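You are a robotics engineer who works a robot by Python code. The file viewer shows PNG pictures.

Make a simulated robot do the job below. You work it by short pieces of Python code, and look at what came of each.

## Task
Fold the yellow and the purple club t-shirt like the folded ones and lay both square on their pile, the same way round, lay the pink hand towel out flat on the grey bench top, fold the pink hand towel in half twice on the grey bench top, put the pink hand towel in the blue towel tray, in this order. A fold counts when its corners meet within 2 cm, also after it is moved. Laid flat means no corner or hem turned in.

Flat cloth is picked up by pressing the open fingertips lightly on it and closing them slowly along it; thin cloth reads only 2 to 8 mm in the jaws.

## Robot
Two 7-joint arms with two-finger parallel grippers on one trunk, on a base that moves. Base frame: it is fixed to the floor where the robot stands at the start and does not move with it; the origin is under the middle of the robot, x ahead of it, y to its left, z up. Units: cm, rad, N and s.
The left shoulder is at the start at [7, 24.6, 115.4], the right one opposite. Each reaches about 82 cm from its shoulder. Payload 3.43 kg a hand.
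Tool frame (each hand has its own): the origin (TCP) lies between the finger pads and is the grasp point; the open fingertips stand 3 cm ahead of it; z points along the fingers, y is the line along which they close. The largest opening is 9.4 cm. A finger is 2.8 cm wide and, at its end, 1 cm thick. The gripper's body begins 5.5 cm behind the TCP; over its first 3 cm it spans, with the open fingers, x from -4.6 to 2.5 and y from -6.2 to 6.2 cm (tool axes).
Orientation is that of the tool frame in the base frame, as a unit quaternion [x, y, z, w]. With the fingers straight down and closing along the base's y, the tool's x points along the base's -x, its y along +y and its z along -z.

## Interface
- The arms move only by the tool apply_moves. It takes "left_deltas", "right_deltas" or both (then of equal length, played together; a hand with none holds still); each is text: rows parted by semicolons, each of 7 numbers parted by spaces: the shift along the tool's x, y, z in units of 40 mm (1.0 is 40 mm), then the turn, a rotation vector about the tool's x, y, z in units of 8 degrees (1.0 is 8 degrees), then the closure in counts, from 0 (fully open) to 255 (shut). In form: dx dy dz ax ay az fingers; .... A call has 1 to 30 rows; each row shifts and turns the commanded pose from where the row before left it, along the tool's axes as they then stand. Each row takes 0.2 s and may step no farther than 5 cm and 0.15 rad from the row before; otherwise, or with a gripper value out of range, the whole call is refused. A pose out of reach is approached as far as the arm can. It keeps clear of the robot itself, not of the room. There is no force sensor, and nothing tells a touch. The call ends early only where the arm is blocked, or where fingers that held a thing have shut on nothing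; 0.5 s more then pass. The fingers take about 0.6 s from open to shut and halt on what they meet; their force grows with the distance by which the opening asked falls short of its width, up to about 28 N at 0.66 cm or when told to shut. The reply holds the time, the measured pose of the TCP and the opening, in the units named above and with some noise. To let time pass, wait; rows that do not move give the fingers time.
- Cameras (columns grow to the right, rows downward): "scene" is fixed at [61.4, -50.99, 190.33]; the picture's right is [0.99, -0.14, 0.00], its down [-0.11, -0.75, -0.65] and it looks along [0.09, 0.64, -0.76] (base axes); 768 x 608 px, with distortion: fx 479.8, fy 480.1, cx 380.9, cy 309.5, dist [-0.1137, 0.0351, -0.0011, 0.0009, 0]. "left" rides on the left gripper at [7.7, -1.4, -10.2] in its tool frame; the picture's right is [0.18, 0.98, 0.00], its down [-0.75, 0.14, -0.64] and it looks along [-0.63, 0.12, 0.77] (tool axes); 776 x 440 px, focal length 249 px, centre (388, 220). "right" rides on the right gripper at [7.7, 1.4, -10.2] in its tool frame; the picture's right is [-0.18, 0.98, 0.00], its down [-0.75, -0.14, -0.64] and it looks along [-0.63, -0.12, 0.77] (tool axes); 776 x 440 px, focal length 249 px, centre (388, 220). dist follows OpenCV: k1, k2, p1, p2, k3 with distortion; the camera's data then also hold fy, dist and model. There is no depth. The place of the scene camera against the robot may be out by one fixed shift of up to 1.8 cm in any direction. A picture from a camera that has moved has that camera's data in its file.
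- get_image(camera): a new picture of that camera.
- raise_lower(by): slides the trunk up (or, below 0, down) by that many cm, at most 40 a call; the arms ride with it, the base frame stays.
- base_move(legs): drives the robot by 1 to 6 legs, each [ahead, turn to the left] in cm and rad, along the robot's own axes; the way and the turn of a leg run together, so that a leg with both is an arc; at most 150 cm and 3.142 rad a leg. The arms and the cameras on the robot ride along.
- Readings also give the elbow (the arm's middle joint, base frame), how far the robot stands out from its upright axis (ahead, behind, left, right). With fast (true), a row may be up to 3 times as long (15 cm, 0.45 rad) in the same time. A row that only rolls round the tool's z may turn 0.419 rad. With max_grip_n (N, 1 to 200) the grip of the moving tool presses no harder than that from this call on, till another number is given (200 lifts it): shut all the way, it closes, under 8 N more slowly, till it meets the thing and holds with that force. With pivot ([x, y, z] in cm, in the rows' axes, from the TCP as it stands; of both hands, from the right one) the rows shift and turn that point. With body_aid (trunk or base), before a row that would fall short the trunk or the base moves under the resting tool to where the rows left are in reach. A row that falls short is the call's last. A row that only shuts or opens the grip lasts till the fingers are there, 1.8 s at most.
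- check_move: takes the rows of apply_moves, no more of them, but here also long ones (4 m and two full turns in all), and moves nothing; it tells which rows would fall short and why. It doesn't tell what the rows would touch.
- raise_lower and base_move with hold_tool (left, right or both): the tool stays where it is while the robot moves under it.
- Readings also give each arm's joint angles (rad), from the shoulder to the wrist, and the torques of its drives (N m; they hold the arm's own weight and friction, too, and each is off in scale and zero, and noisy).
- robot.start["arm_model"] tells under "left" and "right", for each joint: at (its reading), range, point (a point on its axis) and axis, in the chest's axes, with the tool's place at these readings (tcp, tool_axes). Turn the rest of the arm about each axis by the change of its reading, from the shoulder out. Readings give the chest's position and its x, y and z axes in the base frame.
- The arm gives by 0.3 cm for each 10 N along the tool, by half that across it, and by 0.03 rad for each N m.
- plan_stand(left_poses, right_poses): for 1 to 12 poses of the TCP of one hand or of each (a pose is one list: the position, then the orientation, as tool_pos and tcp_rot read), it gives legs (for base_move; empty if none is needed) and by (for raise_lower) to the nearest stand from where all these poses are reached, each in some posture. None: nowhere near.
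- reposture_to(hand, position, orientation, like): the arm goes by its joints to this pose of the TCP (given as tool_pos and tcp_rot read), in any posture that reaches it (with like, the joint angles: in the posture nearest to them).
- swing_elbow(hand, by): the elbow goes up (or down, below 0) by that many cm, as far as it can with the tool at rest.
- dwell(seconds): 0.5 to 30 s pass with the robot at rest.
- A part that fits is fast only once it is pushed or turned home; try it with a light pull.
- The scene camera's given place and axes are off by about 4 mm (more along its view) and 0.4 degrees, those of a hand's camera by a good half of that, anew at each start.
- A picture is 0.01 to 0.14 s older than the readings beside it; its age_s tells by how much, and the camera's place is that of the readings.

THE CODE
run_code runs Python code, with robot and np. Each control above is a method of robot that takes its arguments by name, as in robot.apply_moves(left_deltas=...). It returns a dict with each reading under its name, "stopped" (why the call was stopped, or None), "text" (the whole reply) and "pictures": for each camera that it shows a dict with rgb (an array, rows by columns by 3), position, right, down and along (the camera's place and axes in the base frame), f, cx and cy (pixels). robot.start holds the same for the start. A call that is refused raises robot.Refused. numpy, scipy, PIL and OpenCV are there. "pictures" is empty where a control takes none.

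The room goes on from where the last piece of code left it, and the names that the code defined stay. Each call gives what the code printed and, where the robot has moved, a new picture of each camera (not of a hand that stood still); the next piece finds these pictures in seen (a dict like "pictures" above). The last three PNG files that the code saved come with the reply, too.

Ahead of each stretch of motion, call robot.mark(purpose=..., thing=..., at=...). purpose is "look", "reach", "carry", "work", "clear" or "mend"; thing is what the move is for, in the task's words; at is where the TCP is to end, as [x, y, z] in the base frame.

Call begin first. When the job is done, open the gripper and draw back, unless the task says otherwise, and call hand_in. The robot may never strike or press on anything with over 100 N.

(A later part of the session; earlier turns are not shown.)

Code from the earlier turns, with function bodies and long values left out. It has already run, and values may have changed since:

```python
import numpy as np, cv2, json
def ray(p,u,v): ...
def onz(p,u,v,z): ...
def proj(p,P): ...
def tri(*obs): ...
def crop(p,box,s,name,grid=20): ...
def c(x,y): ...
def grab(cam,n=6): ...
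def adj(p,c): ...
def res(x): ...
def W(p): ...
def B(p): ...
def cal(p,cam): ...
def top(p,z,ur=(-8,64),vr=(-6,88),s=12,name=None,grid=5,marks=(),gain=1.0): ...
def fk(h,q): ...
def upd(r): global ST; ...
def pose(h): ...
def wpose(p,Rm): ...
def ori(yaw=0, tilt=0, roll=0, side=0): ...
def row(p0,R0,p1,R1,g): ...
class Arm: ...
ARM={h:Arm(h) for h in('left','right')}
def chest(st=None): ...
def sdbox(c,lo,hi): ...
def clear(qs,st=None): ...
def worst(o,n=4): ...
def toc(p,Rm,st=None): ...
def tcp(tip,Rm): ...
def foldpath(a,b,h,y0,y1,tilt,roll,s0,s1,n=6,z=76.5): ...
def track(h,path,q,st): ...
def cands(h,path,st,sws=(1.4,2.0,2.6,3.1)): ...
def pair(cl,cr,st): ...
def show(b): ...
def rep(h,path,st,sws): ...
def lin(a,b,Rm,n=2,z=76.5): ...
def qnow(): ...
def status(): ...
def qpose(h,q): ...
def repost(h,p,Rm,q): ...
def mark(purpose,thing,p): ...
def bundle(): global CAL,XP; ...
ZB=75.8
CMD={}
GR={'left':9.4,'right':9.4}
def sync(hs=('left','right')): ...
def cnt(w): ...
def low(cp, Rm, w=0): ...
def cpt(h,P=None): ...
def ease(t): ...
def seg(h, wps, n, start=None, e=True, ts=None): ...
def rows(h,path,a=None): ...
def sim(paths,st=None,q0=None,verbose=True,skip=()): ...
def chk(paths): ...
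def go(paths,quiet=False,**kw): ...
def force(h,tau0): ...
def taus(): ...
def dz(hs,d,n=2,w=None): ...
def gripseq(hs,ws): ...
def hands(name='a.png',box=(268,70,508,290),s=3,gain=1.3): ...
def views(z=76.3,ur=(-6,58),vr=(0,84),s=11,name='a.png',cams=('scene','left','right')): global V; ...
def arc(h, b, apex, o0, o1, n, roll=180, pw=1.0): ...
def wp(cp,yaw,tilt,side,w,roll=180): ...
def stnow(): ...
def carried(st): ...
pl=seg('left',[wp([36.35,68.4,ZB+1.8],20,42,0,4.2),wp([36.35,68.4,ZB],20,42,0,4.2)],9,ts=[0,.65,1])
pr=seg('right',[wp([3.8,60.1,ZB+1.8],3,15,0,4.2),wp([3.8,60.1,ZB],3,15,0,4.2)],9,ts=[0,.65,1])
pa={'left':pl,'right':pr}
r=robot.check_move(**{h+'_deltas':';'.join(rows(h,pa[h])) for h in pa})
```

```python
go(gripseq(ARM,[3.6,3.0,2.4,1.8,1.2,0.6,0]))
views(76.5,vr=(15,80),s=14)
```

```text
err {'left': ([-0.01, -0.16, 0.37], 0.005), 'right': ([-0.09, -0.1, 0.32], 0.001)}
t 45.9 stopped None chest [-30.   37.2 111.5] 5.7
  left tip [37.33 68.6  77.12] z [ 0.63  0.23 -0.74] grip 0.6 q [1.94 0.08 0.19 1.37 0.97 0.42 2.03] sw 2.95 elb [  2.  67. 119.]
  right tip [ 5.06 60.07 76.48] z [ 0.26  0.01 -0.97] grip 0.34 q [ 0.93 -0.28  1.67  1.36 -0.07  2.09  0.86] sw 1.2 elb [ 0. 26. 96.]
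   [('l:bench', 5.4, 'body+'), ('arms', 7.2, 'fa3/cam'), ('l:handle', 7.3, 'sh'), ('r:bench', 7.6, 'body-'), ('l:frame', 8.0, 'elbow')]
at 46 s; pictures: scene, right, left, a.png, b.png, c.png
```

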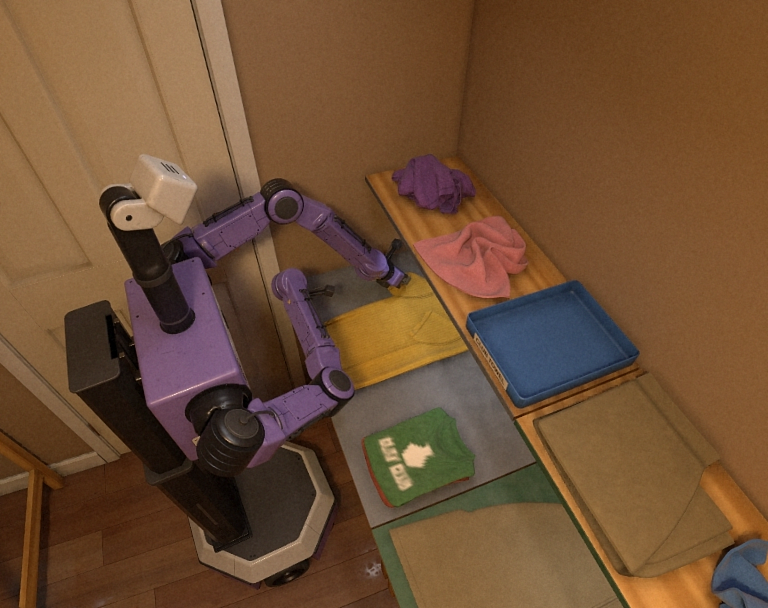

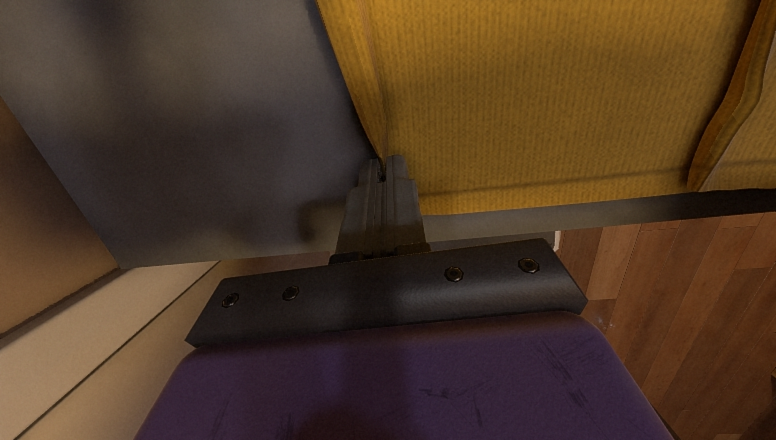

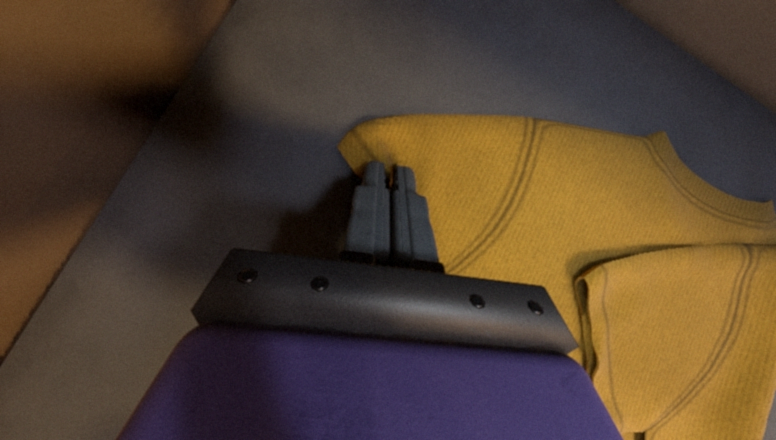

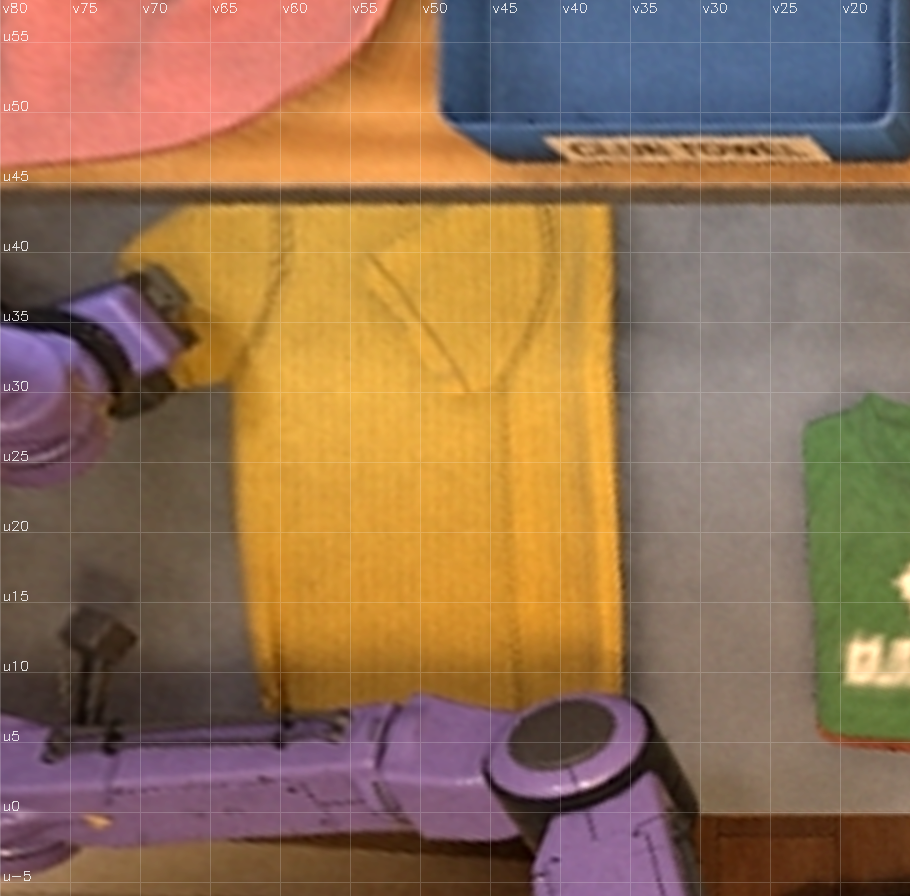

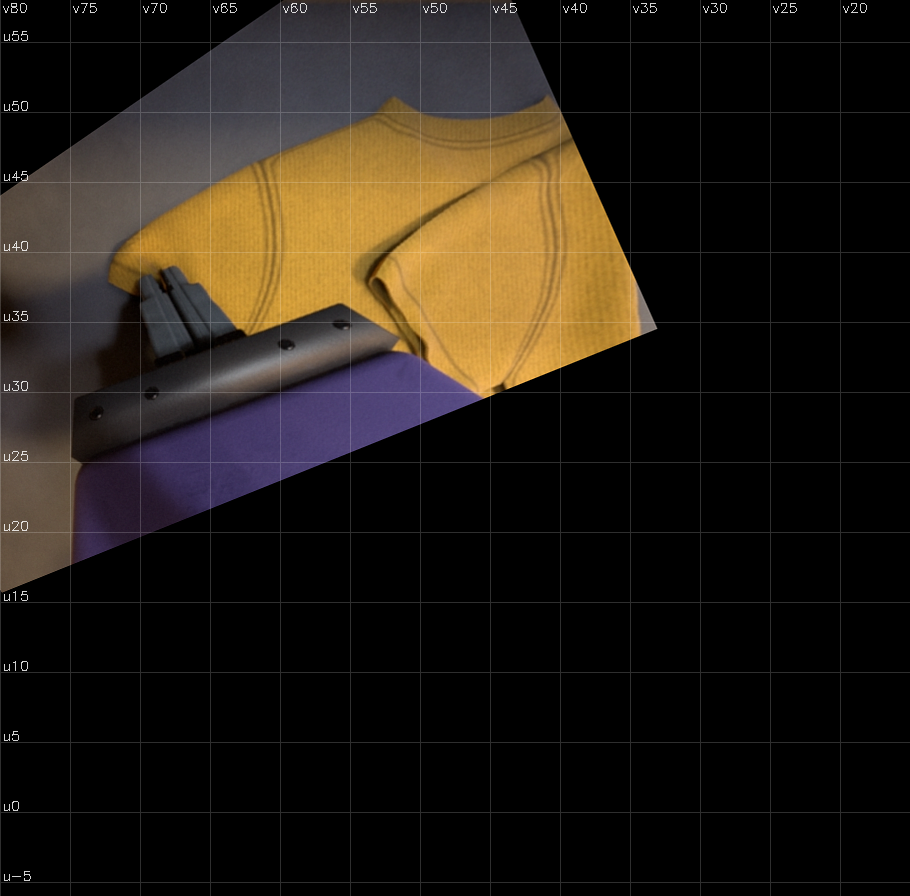

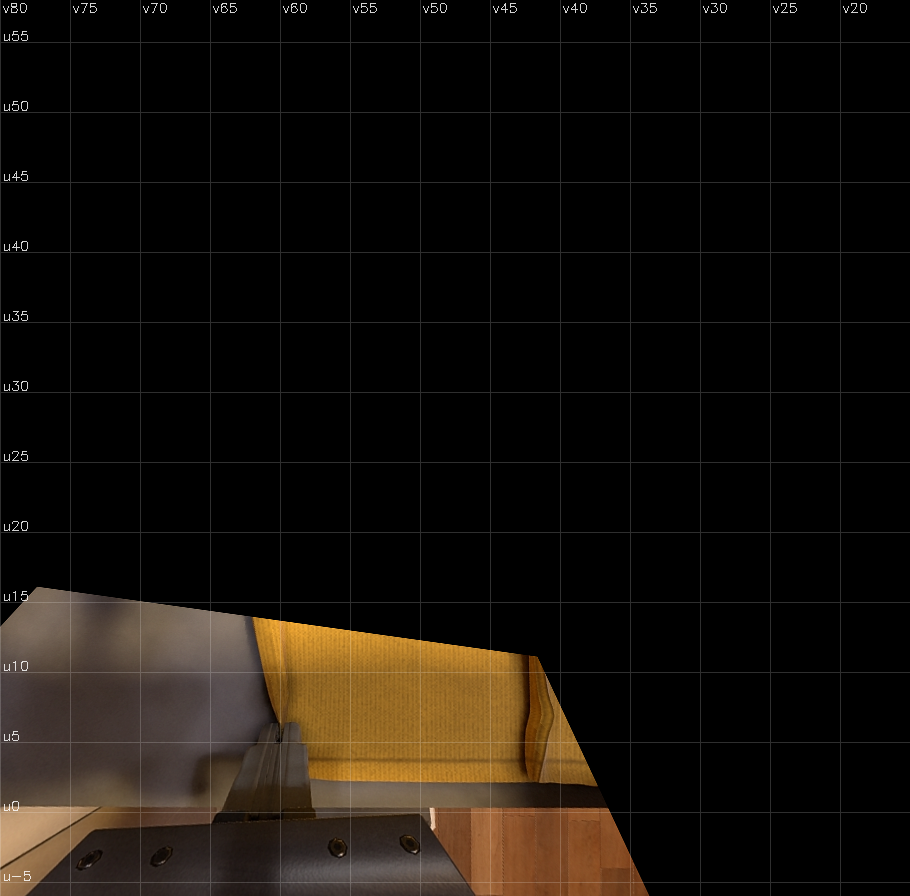

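```python
pa={'left':arc('left',[36.4,42.8,ZB+2.8],ZB+8.7,(20,42,0),(-15,42,25),20),'right':arc('right',[3.7,48.2,ZB+2.0],ZB+4.8,(3,15,0),(0,15,32),20)}
sim(pa)
def safe(pa,**kw):
    n=len(next(iter(pa.values()))); idx=np.unique(np.linspace(0,n-1,min(n,30)).round().astype(int))
    r=robot.check_move(**{h+'_deltas':';'.join(rows(h,[pa[h][i] for i in idx])) for h in pa})
    if 'every row' in r['text']: return go(pa,**kw)
    print('NOT RUN:',r['text'])
mark('work','yellow club t-shirt',pa['left'][-1][0])
if safe(pa): views(76.8,vr=(15,80),s=14)
```

```text
sim 20 err {'left': 0.01, 'right': 0.01} lim {'left': (0.0, 2), 'right': (0.13, 2)} step {'left': [2.2, 0.063], 'right': [1.2, 0.047]} 
    [('l:shelf', 3.2, 'wrist@9'), ('arms', 5.2, 'wrist/cam@19'), ('r:pile', 5.5, 'elbow@13'), ('l:bench', 5.8, 'body+@19'), ('r:bench', 6.1, 'body+@19')] 
    {'left': [1.91, -0.4, 0.35, 1.2, 1.2, 0.66, 1.28], 'right': [0.46, 0.44, 1.99, 2.18, -0.03, 1.58, 1.04]}
err {'left': ([0.05, -0.02, 0.02], 0.004), 'right': ([0.01, -0.04, -0.03], 0.004)}
t 50.5 stopped None chest [-29.8  37.4 111.5] 5.7
  left tip [37.35 42.13 79.47] z [ 0.73  0.13 -0.67] grip 0.35 q [ 1.81 -0.21  0.61  1.2   0.9   0.87  1.13] sw 2.72 elb [  3.  58. 116.]
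  right tip [ 5.06 47.98 78.08] z [ 0.26  0.51 -0.82] grip 0.32 q [ 0.44  0.44  2.    2.19 -0.04  1.58  1.03] sw 0.87 elb [-7.  5. 87.]
   [('arms', 5.2, 'wrist/cam'), ('l:bench', 5.8, 'body+'), ('r:bench', 6.0, 'body+'), ('r:pile', 7.2, 'elbow'), ('l:handle', 7.2, 'sh')]
at 51 s; pictures: scene, right, left, a.png, b.png, c.png
```

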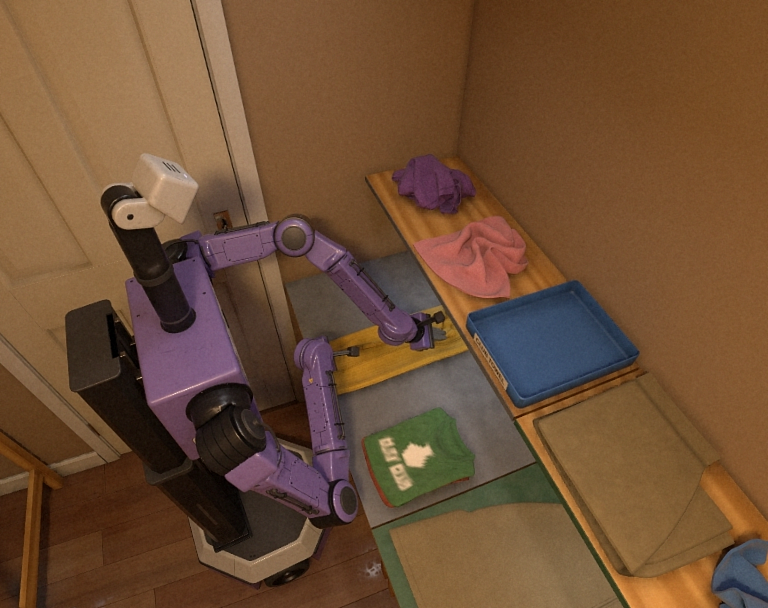

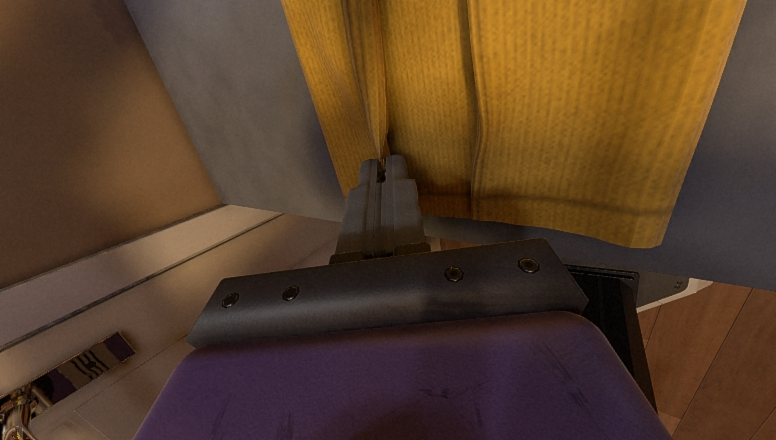

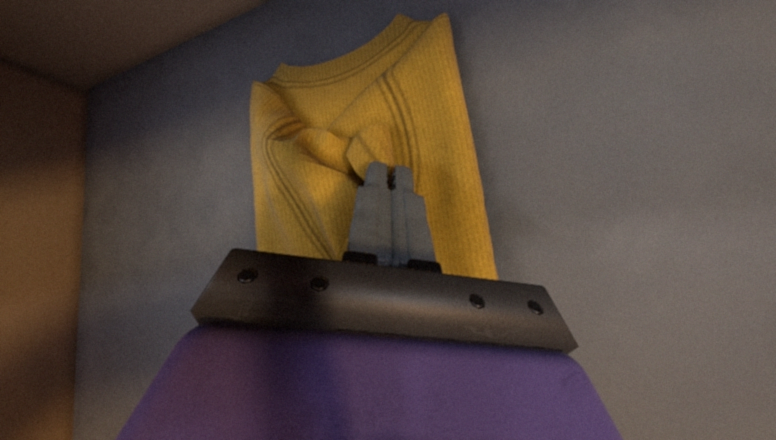

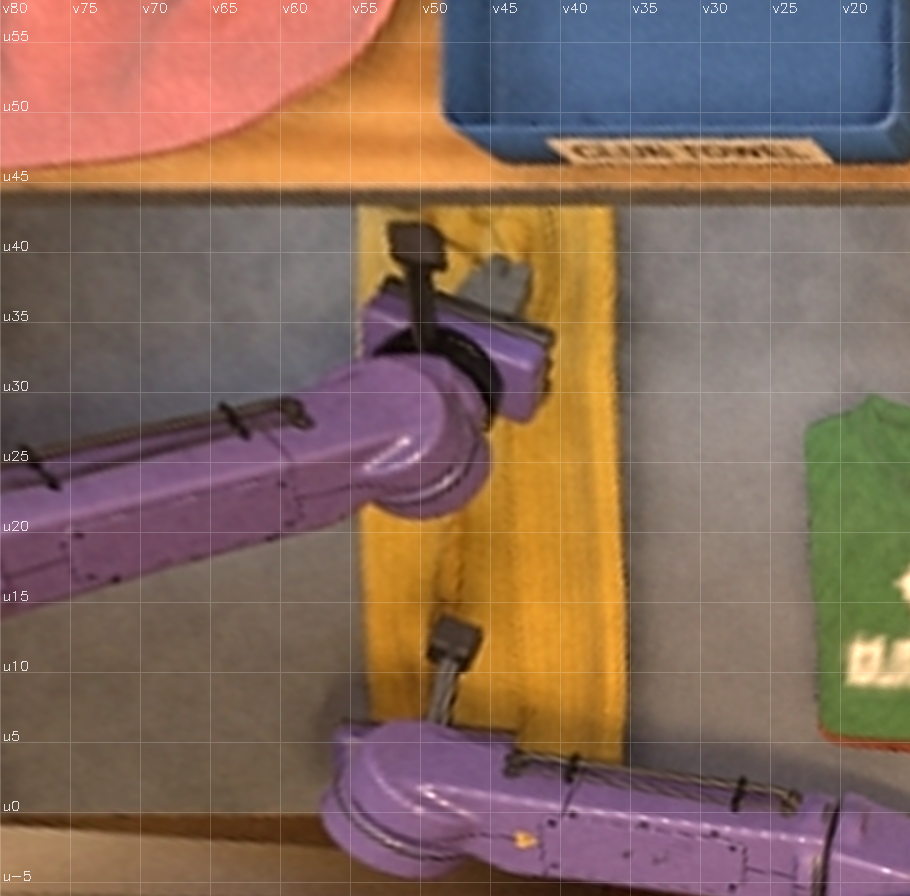

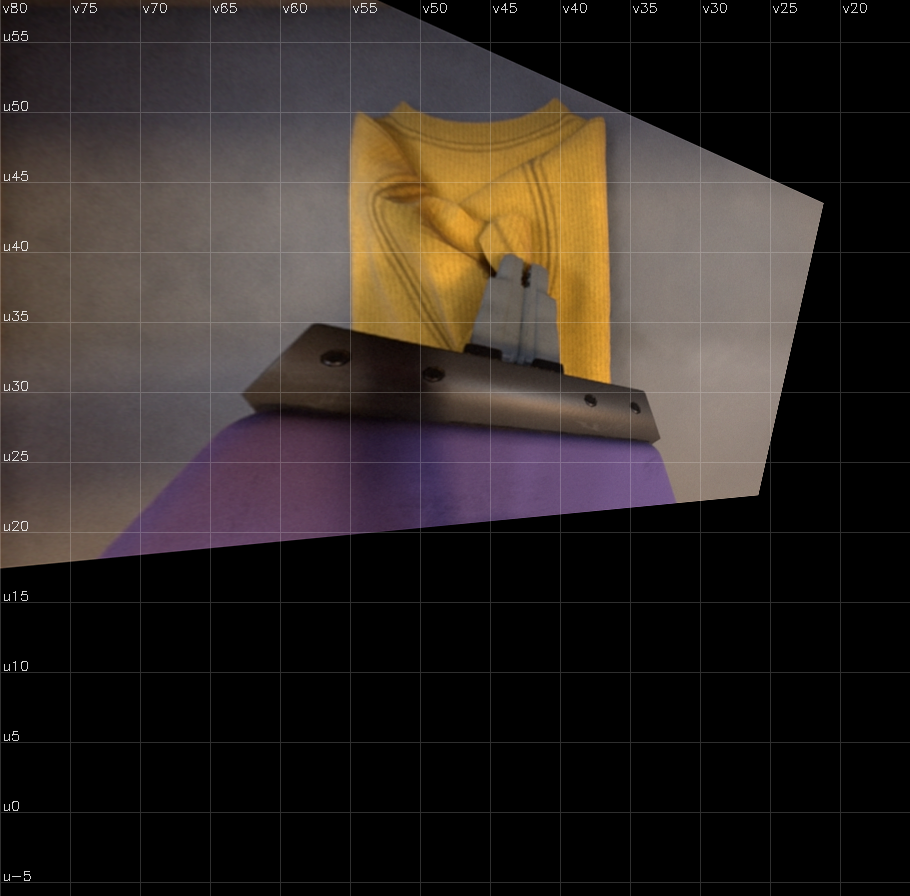

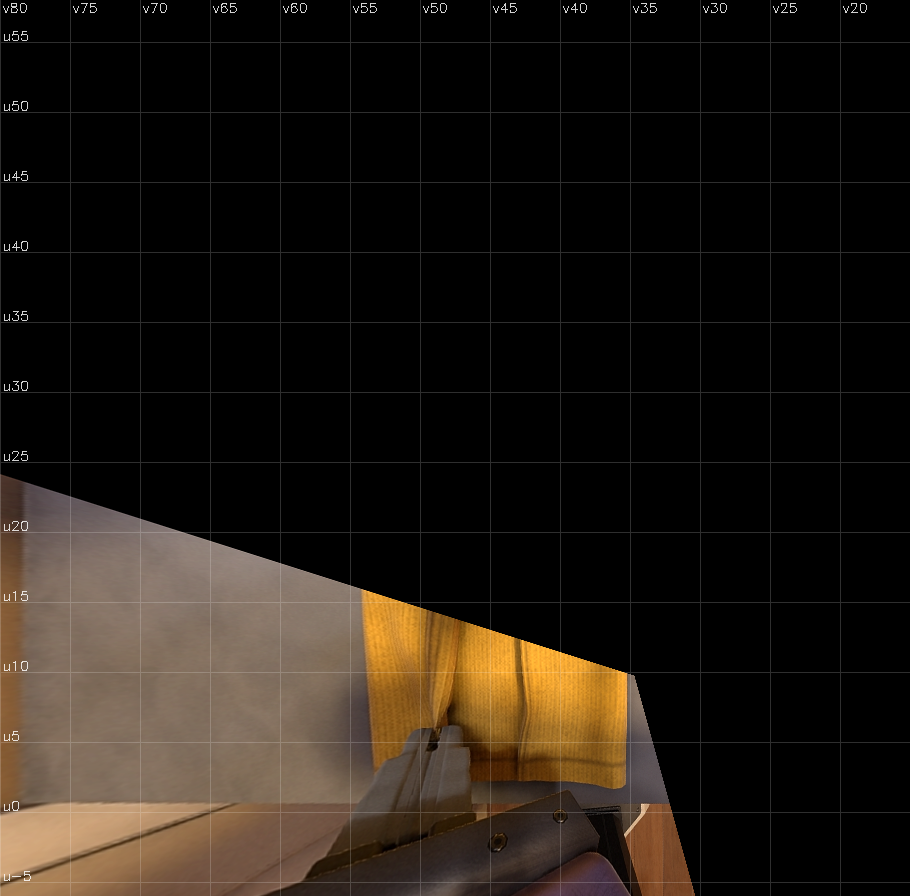

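```python
def zoom(cam,box,s,name,gain=1.4,n=5,grid=10):
    p=cal(grab(cam,n),cam); q=dict(p); q['rgb']=np.clip(p['rgb']*gain,0,255).astype(np.uint8); crop(q,box,s,name,grid); return p
VL=zoom('left',(235,0,505,285),4.5,'a.png',1.6); VR=zoom('right',(260,0,520,250),4.5,'b.png',1.6); VS=zoom('scene',(320,290,480,405),8,'c.png')
```

```text
at 51 s; pictures: a.png, b.png, c.png
```

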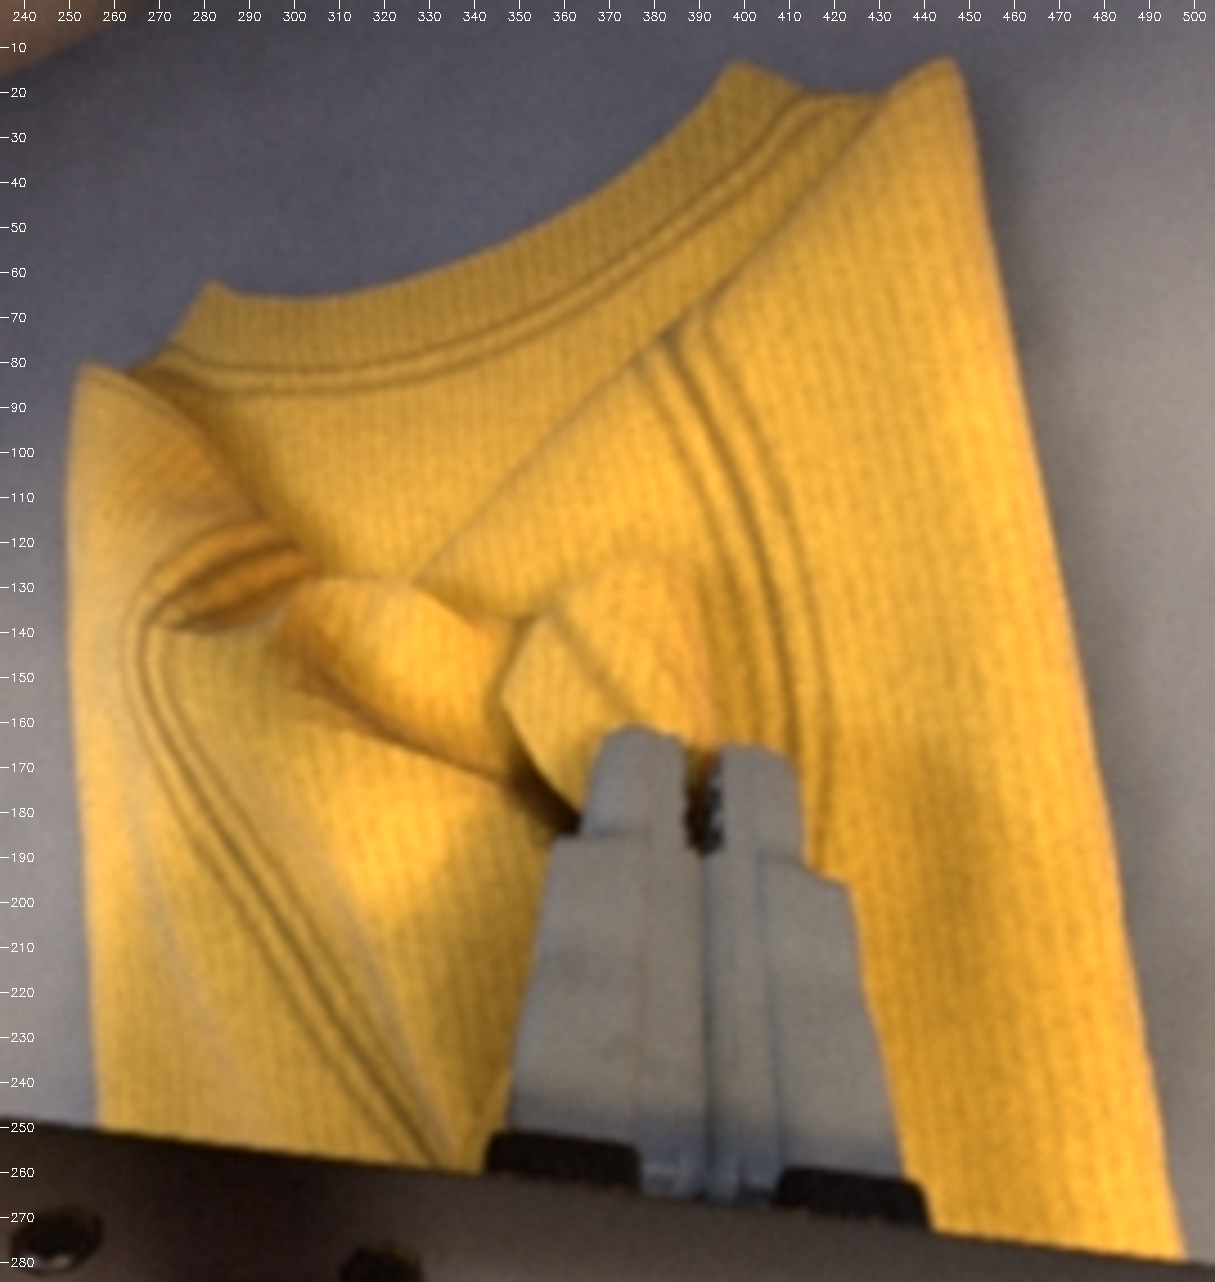

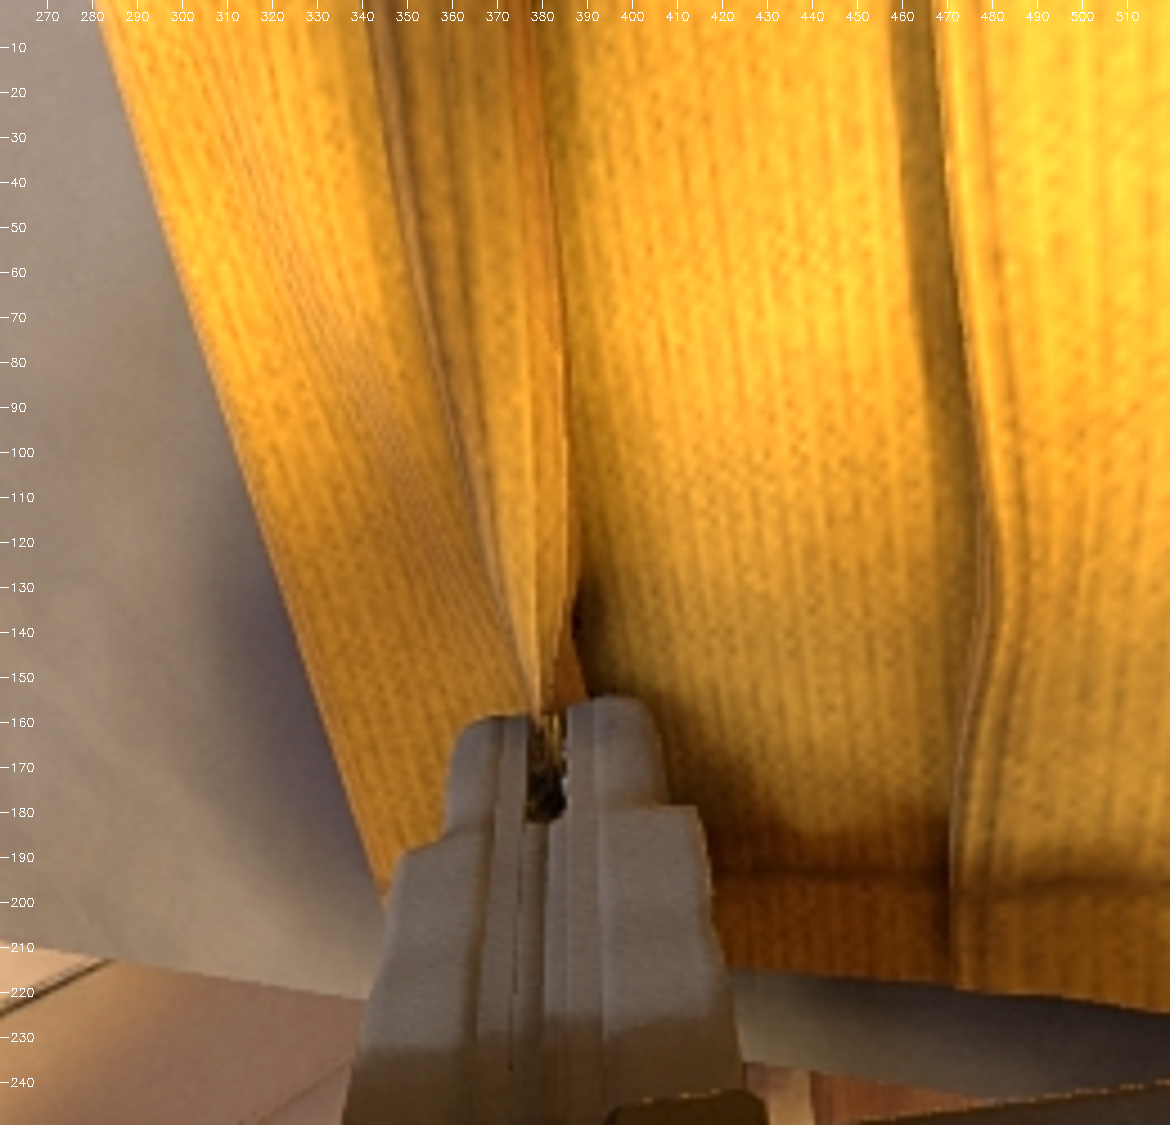

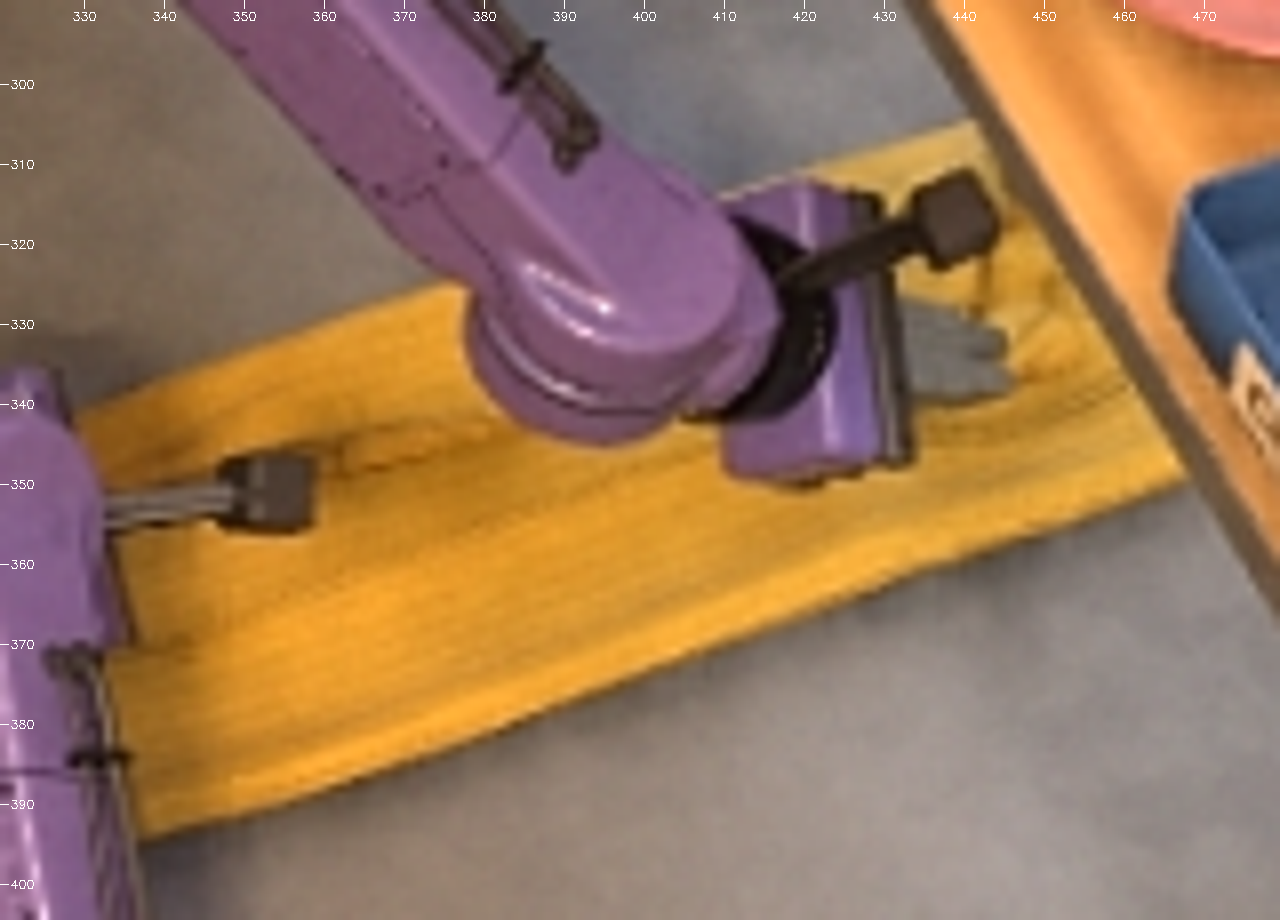

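```python
pr=seg('right',[wp([3.7,48.9,ZB+1.9],0,15,32,0)],2)
pr+=seg('right',[wp([3.7,48.4,ZB+2.0],0,13,22,2.2),wp([3.7,48.0,ZB+1.45],0,10,5,2.2),wp([3.7,44.5,ZB+1.4],0,10,0,2.2),wp([3.5,43.5,ZB+5],0,15,0,3)],15,start=pr[-1],ts=[0,.25,.45,.78,1],e=False)
pl=seg('left',[wp([36.9,42.3,ZB+2.8],-15,42,25,0)],2)
pl+=seg('left',[wp([36.9,41.3,ZB+2.9],-15,42,18,2.2),wp([37,40,ZB+2.6],-15,42,8,2.2),wp([37,36.5,ZB+2.3],-15,42,3,2.2),wp([35.5,36,ZB+6],-15,44,0,3)],15,start=pl[-1],ts=[0,.25,.45,.78,1],e=False)
pa={'left':pl,'right':pr}; sim(pa)
mark('clear','yellow club t-shirt',pa['left'][-1][0])
if safe(pa): views(77,vr=(15,80),s=14)
```

```text
sim 17 err {'left': 0.01, 'right': 0.01} lim {'left': (0.18, 2), 'right': (0.34, 4)} step {'left': [1.7, 0.058], 'right': [1.6, 0.1]} 
    [('arms', 4.9, 'fa3/cam@16'), ('r:pile', 5.6, 'elbow@5'), ('l:bench', 5.8, 'body+@0'), ('r:bench', 6.0, 'body+@1'), ('l:shelf', 6.1, 'wrist@16')] 
    {'left': [1.81, -0.05, 0.83, 1.27, 0.95, 0.66, 1.29], 'right': [1.0, 0.28, 1.7, 2.08, -0.06, 2.34, 0.87]}
err {'left': ([0.04, -0.06, 0.01], 0.004), 'right': ([0.09, -0.08, -0.07], 0.005)}
t 55.0 stopped None chest [-29.8  37.3 111.5] 5.7
  left tip [36.51 35.69 82.78] z [ 0.67 -0.18 -0.72] grip 3.09 q [ 1.8  -0.05  0.84  1.26  0.94  0.67  1.28] sw 2.46 elb [  3.  62. 116.]
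  right tip [ 4.94 43.43 81.09] z [ 0.26  0.01 -0.97] grip 2.95 q [ 1.    0.28  1.7   2.08 -0.05  2.33  0.88] sw 1.31 elb [ 4. 11. 96.]
   [('arms', 4.9, 'fa3/cam'), ('l:shelf', 6.1, 'wrist'), ('l:handle', 7.2, 'sh'), ('l:bench', 10.8, 'body+'), ('r:pile', 10.9, 'elbow')]
at 55 s; pictures: scene, right, left, a.png, b.png, c.png
```

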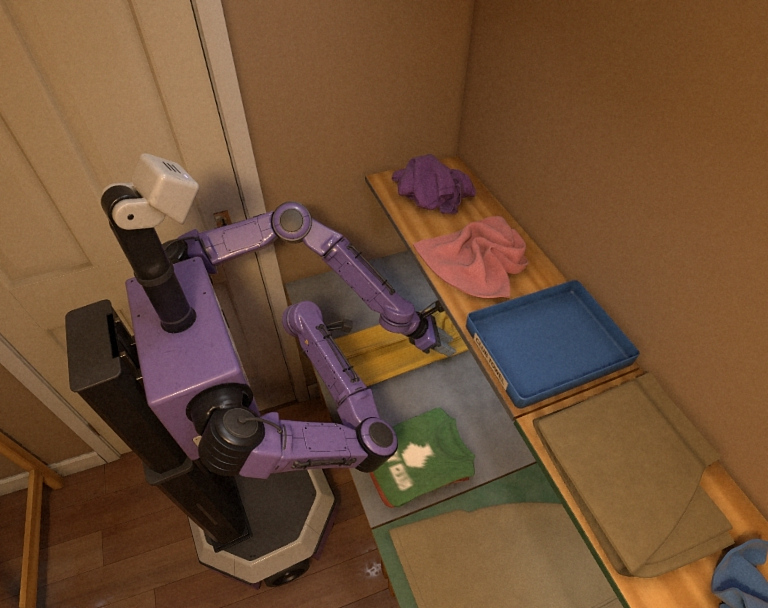

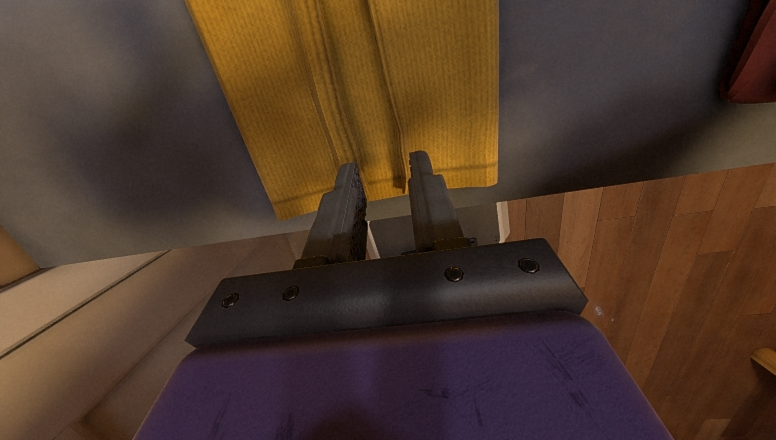

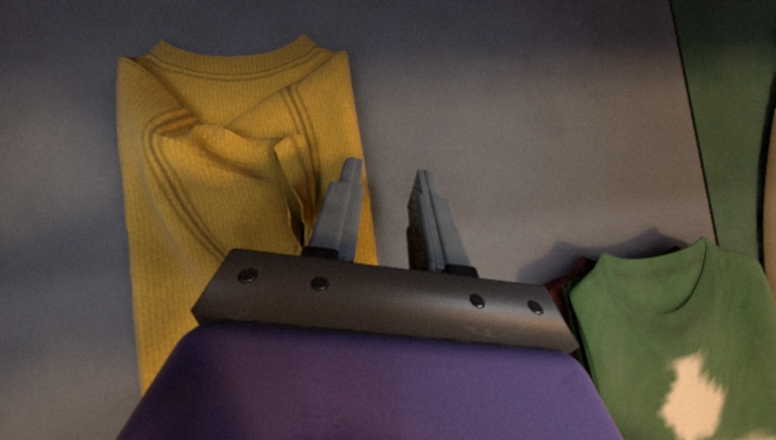

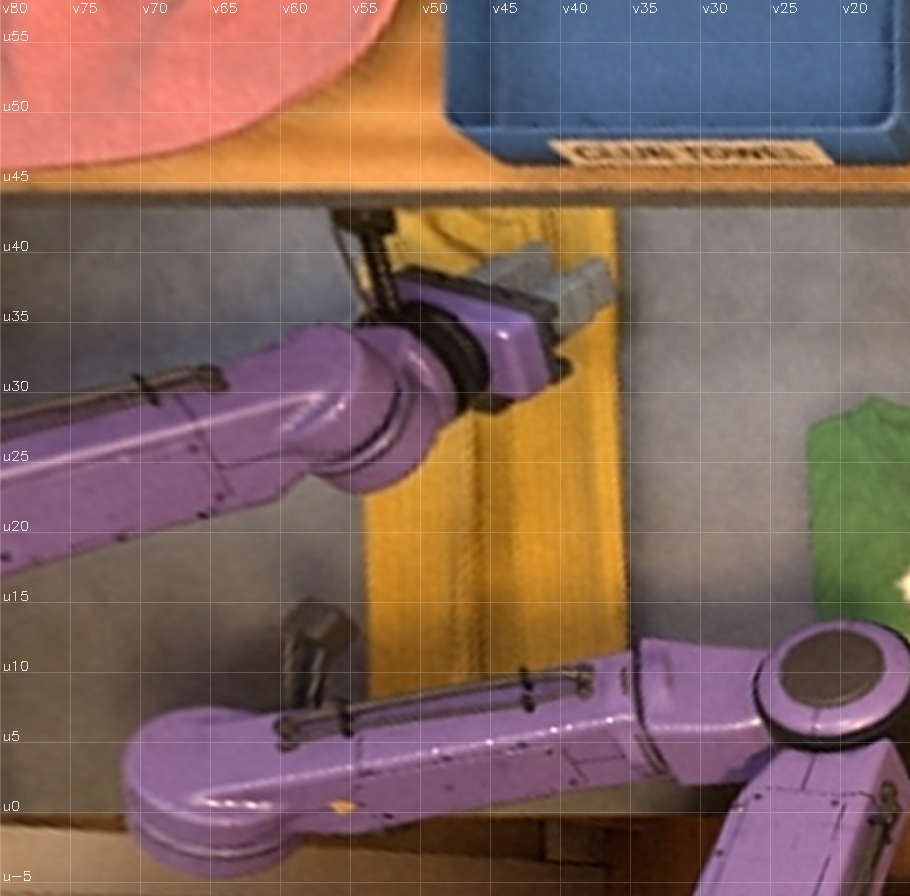

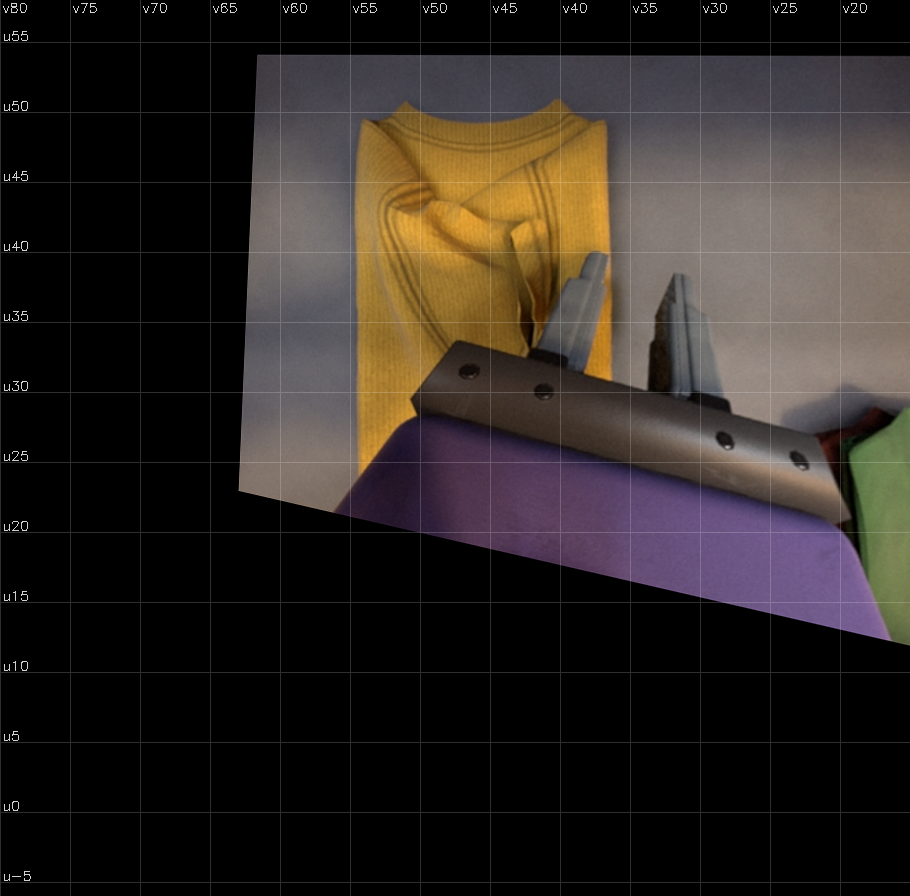

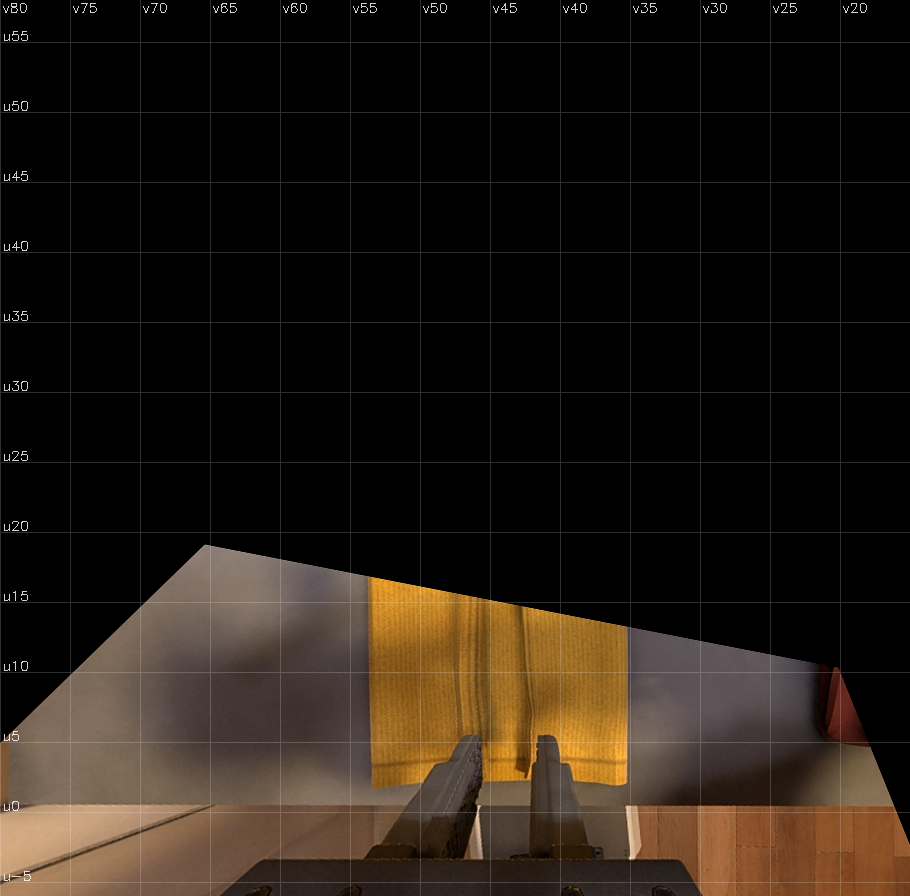

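```python
VL=zoom('left',(105,25,385,275),4.8,'a.png',1.7,8); VR=zoom('right',(240,0,510,230),4.8,'b.png',1.6); VS=zoom('scene',(400,295,480,365),14,'c.png',n=8,grid=5)
```

```text
at 55 s; pictures: a.png, b.png, c.png
```

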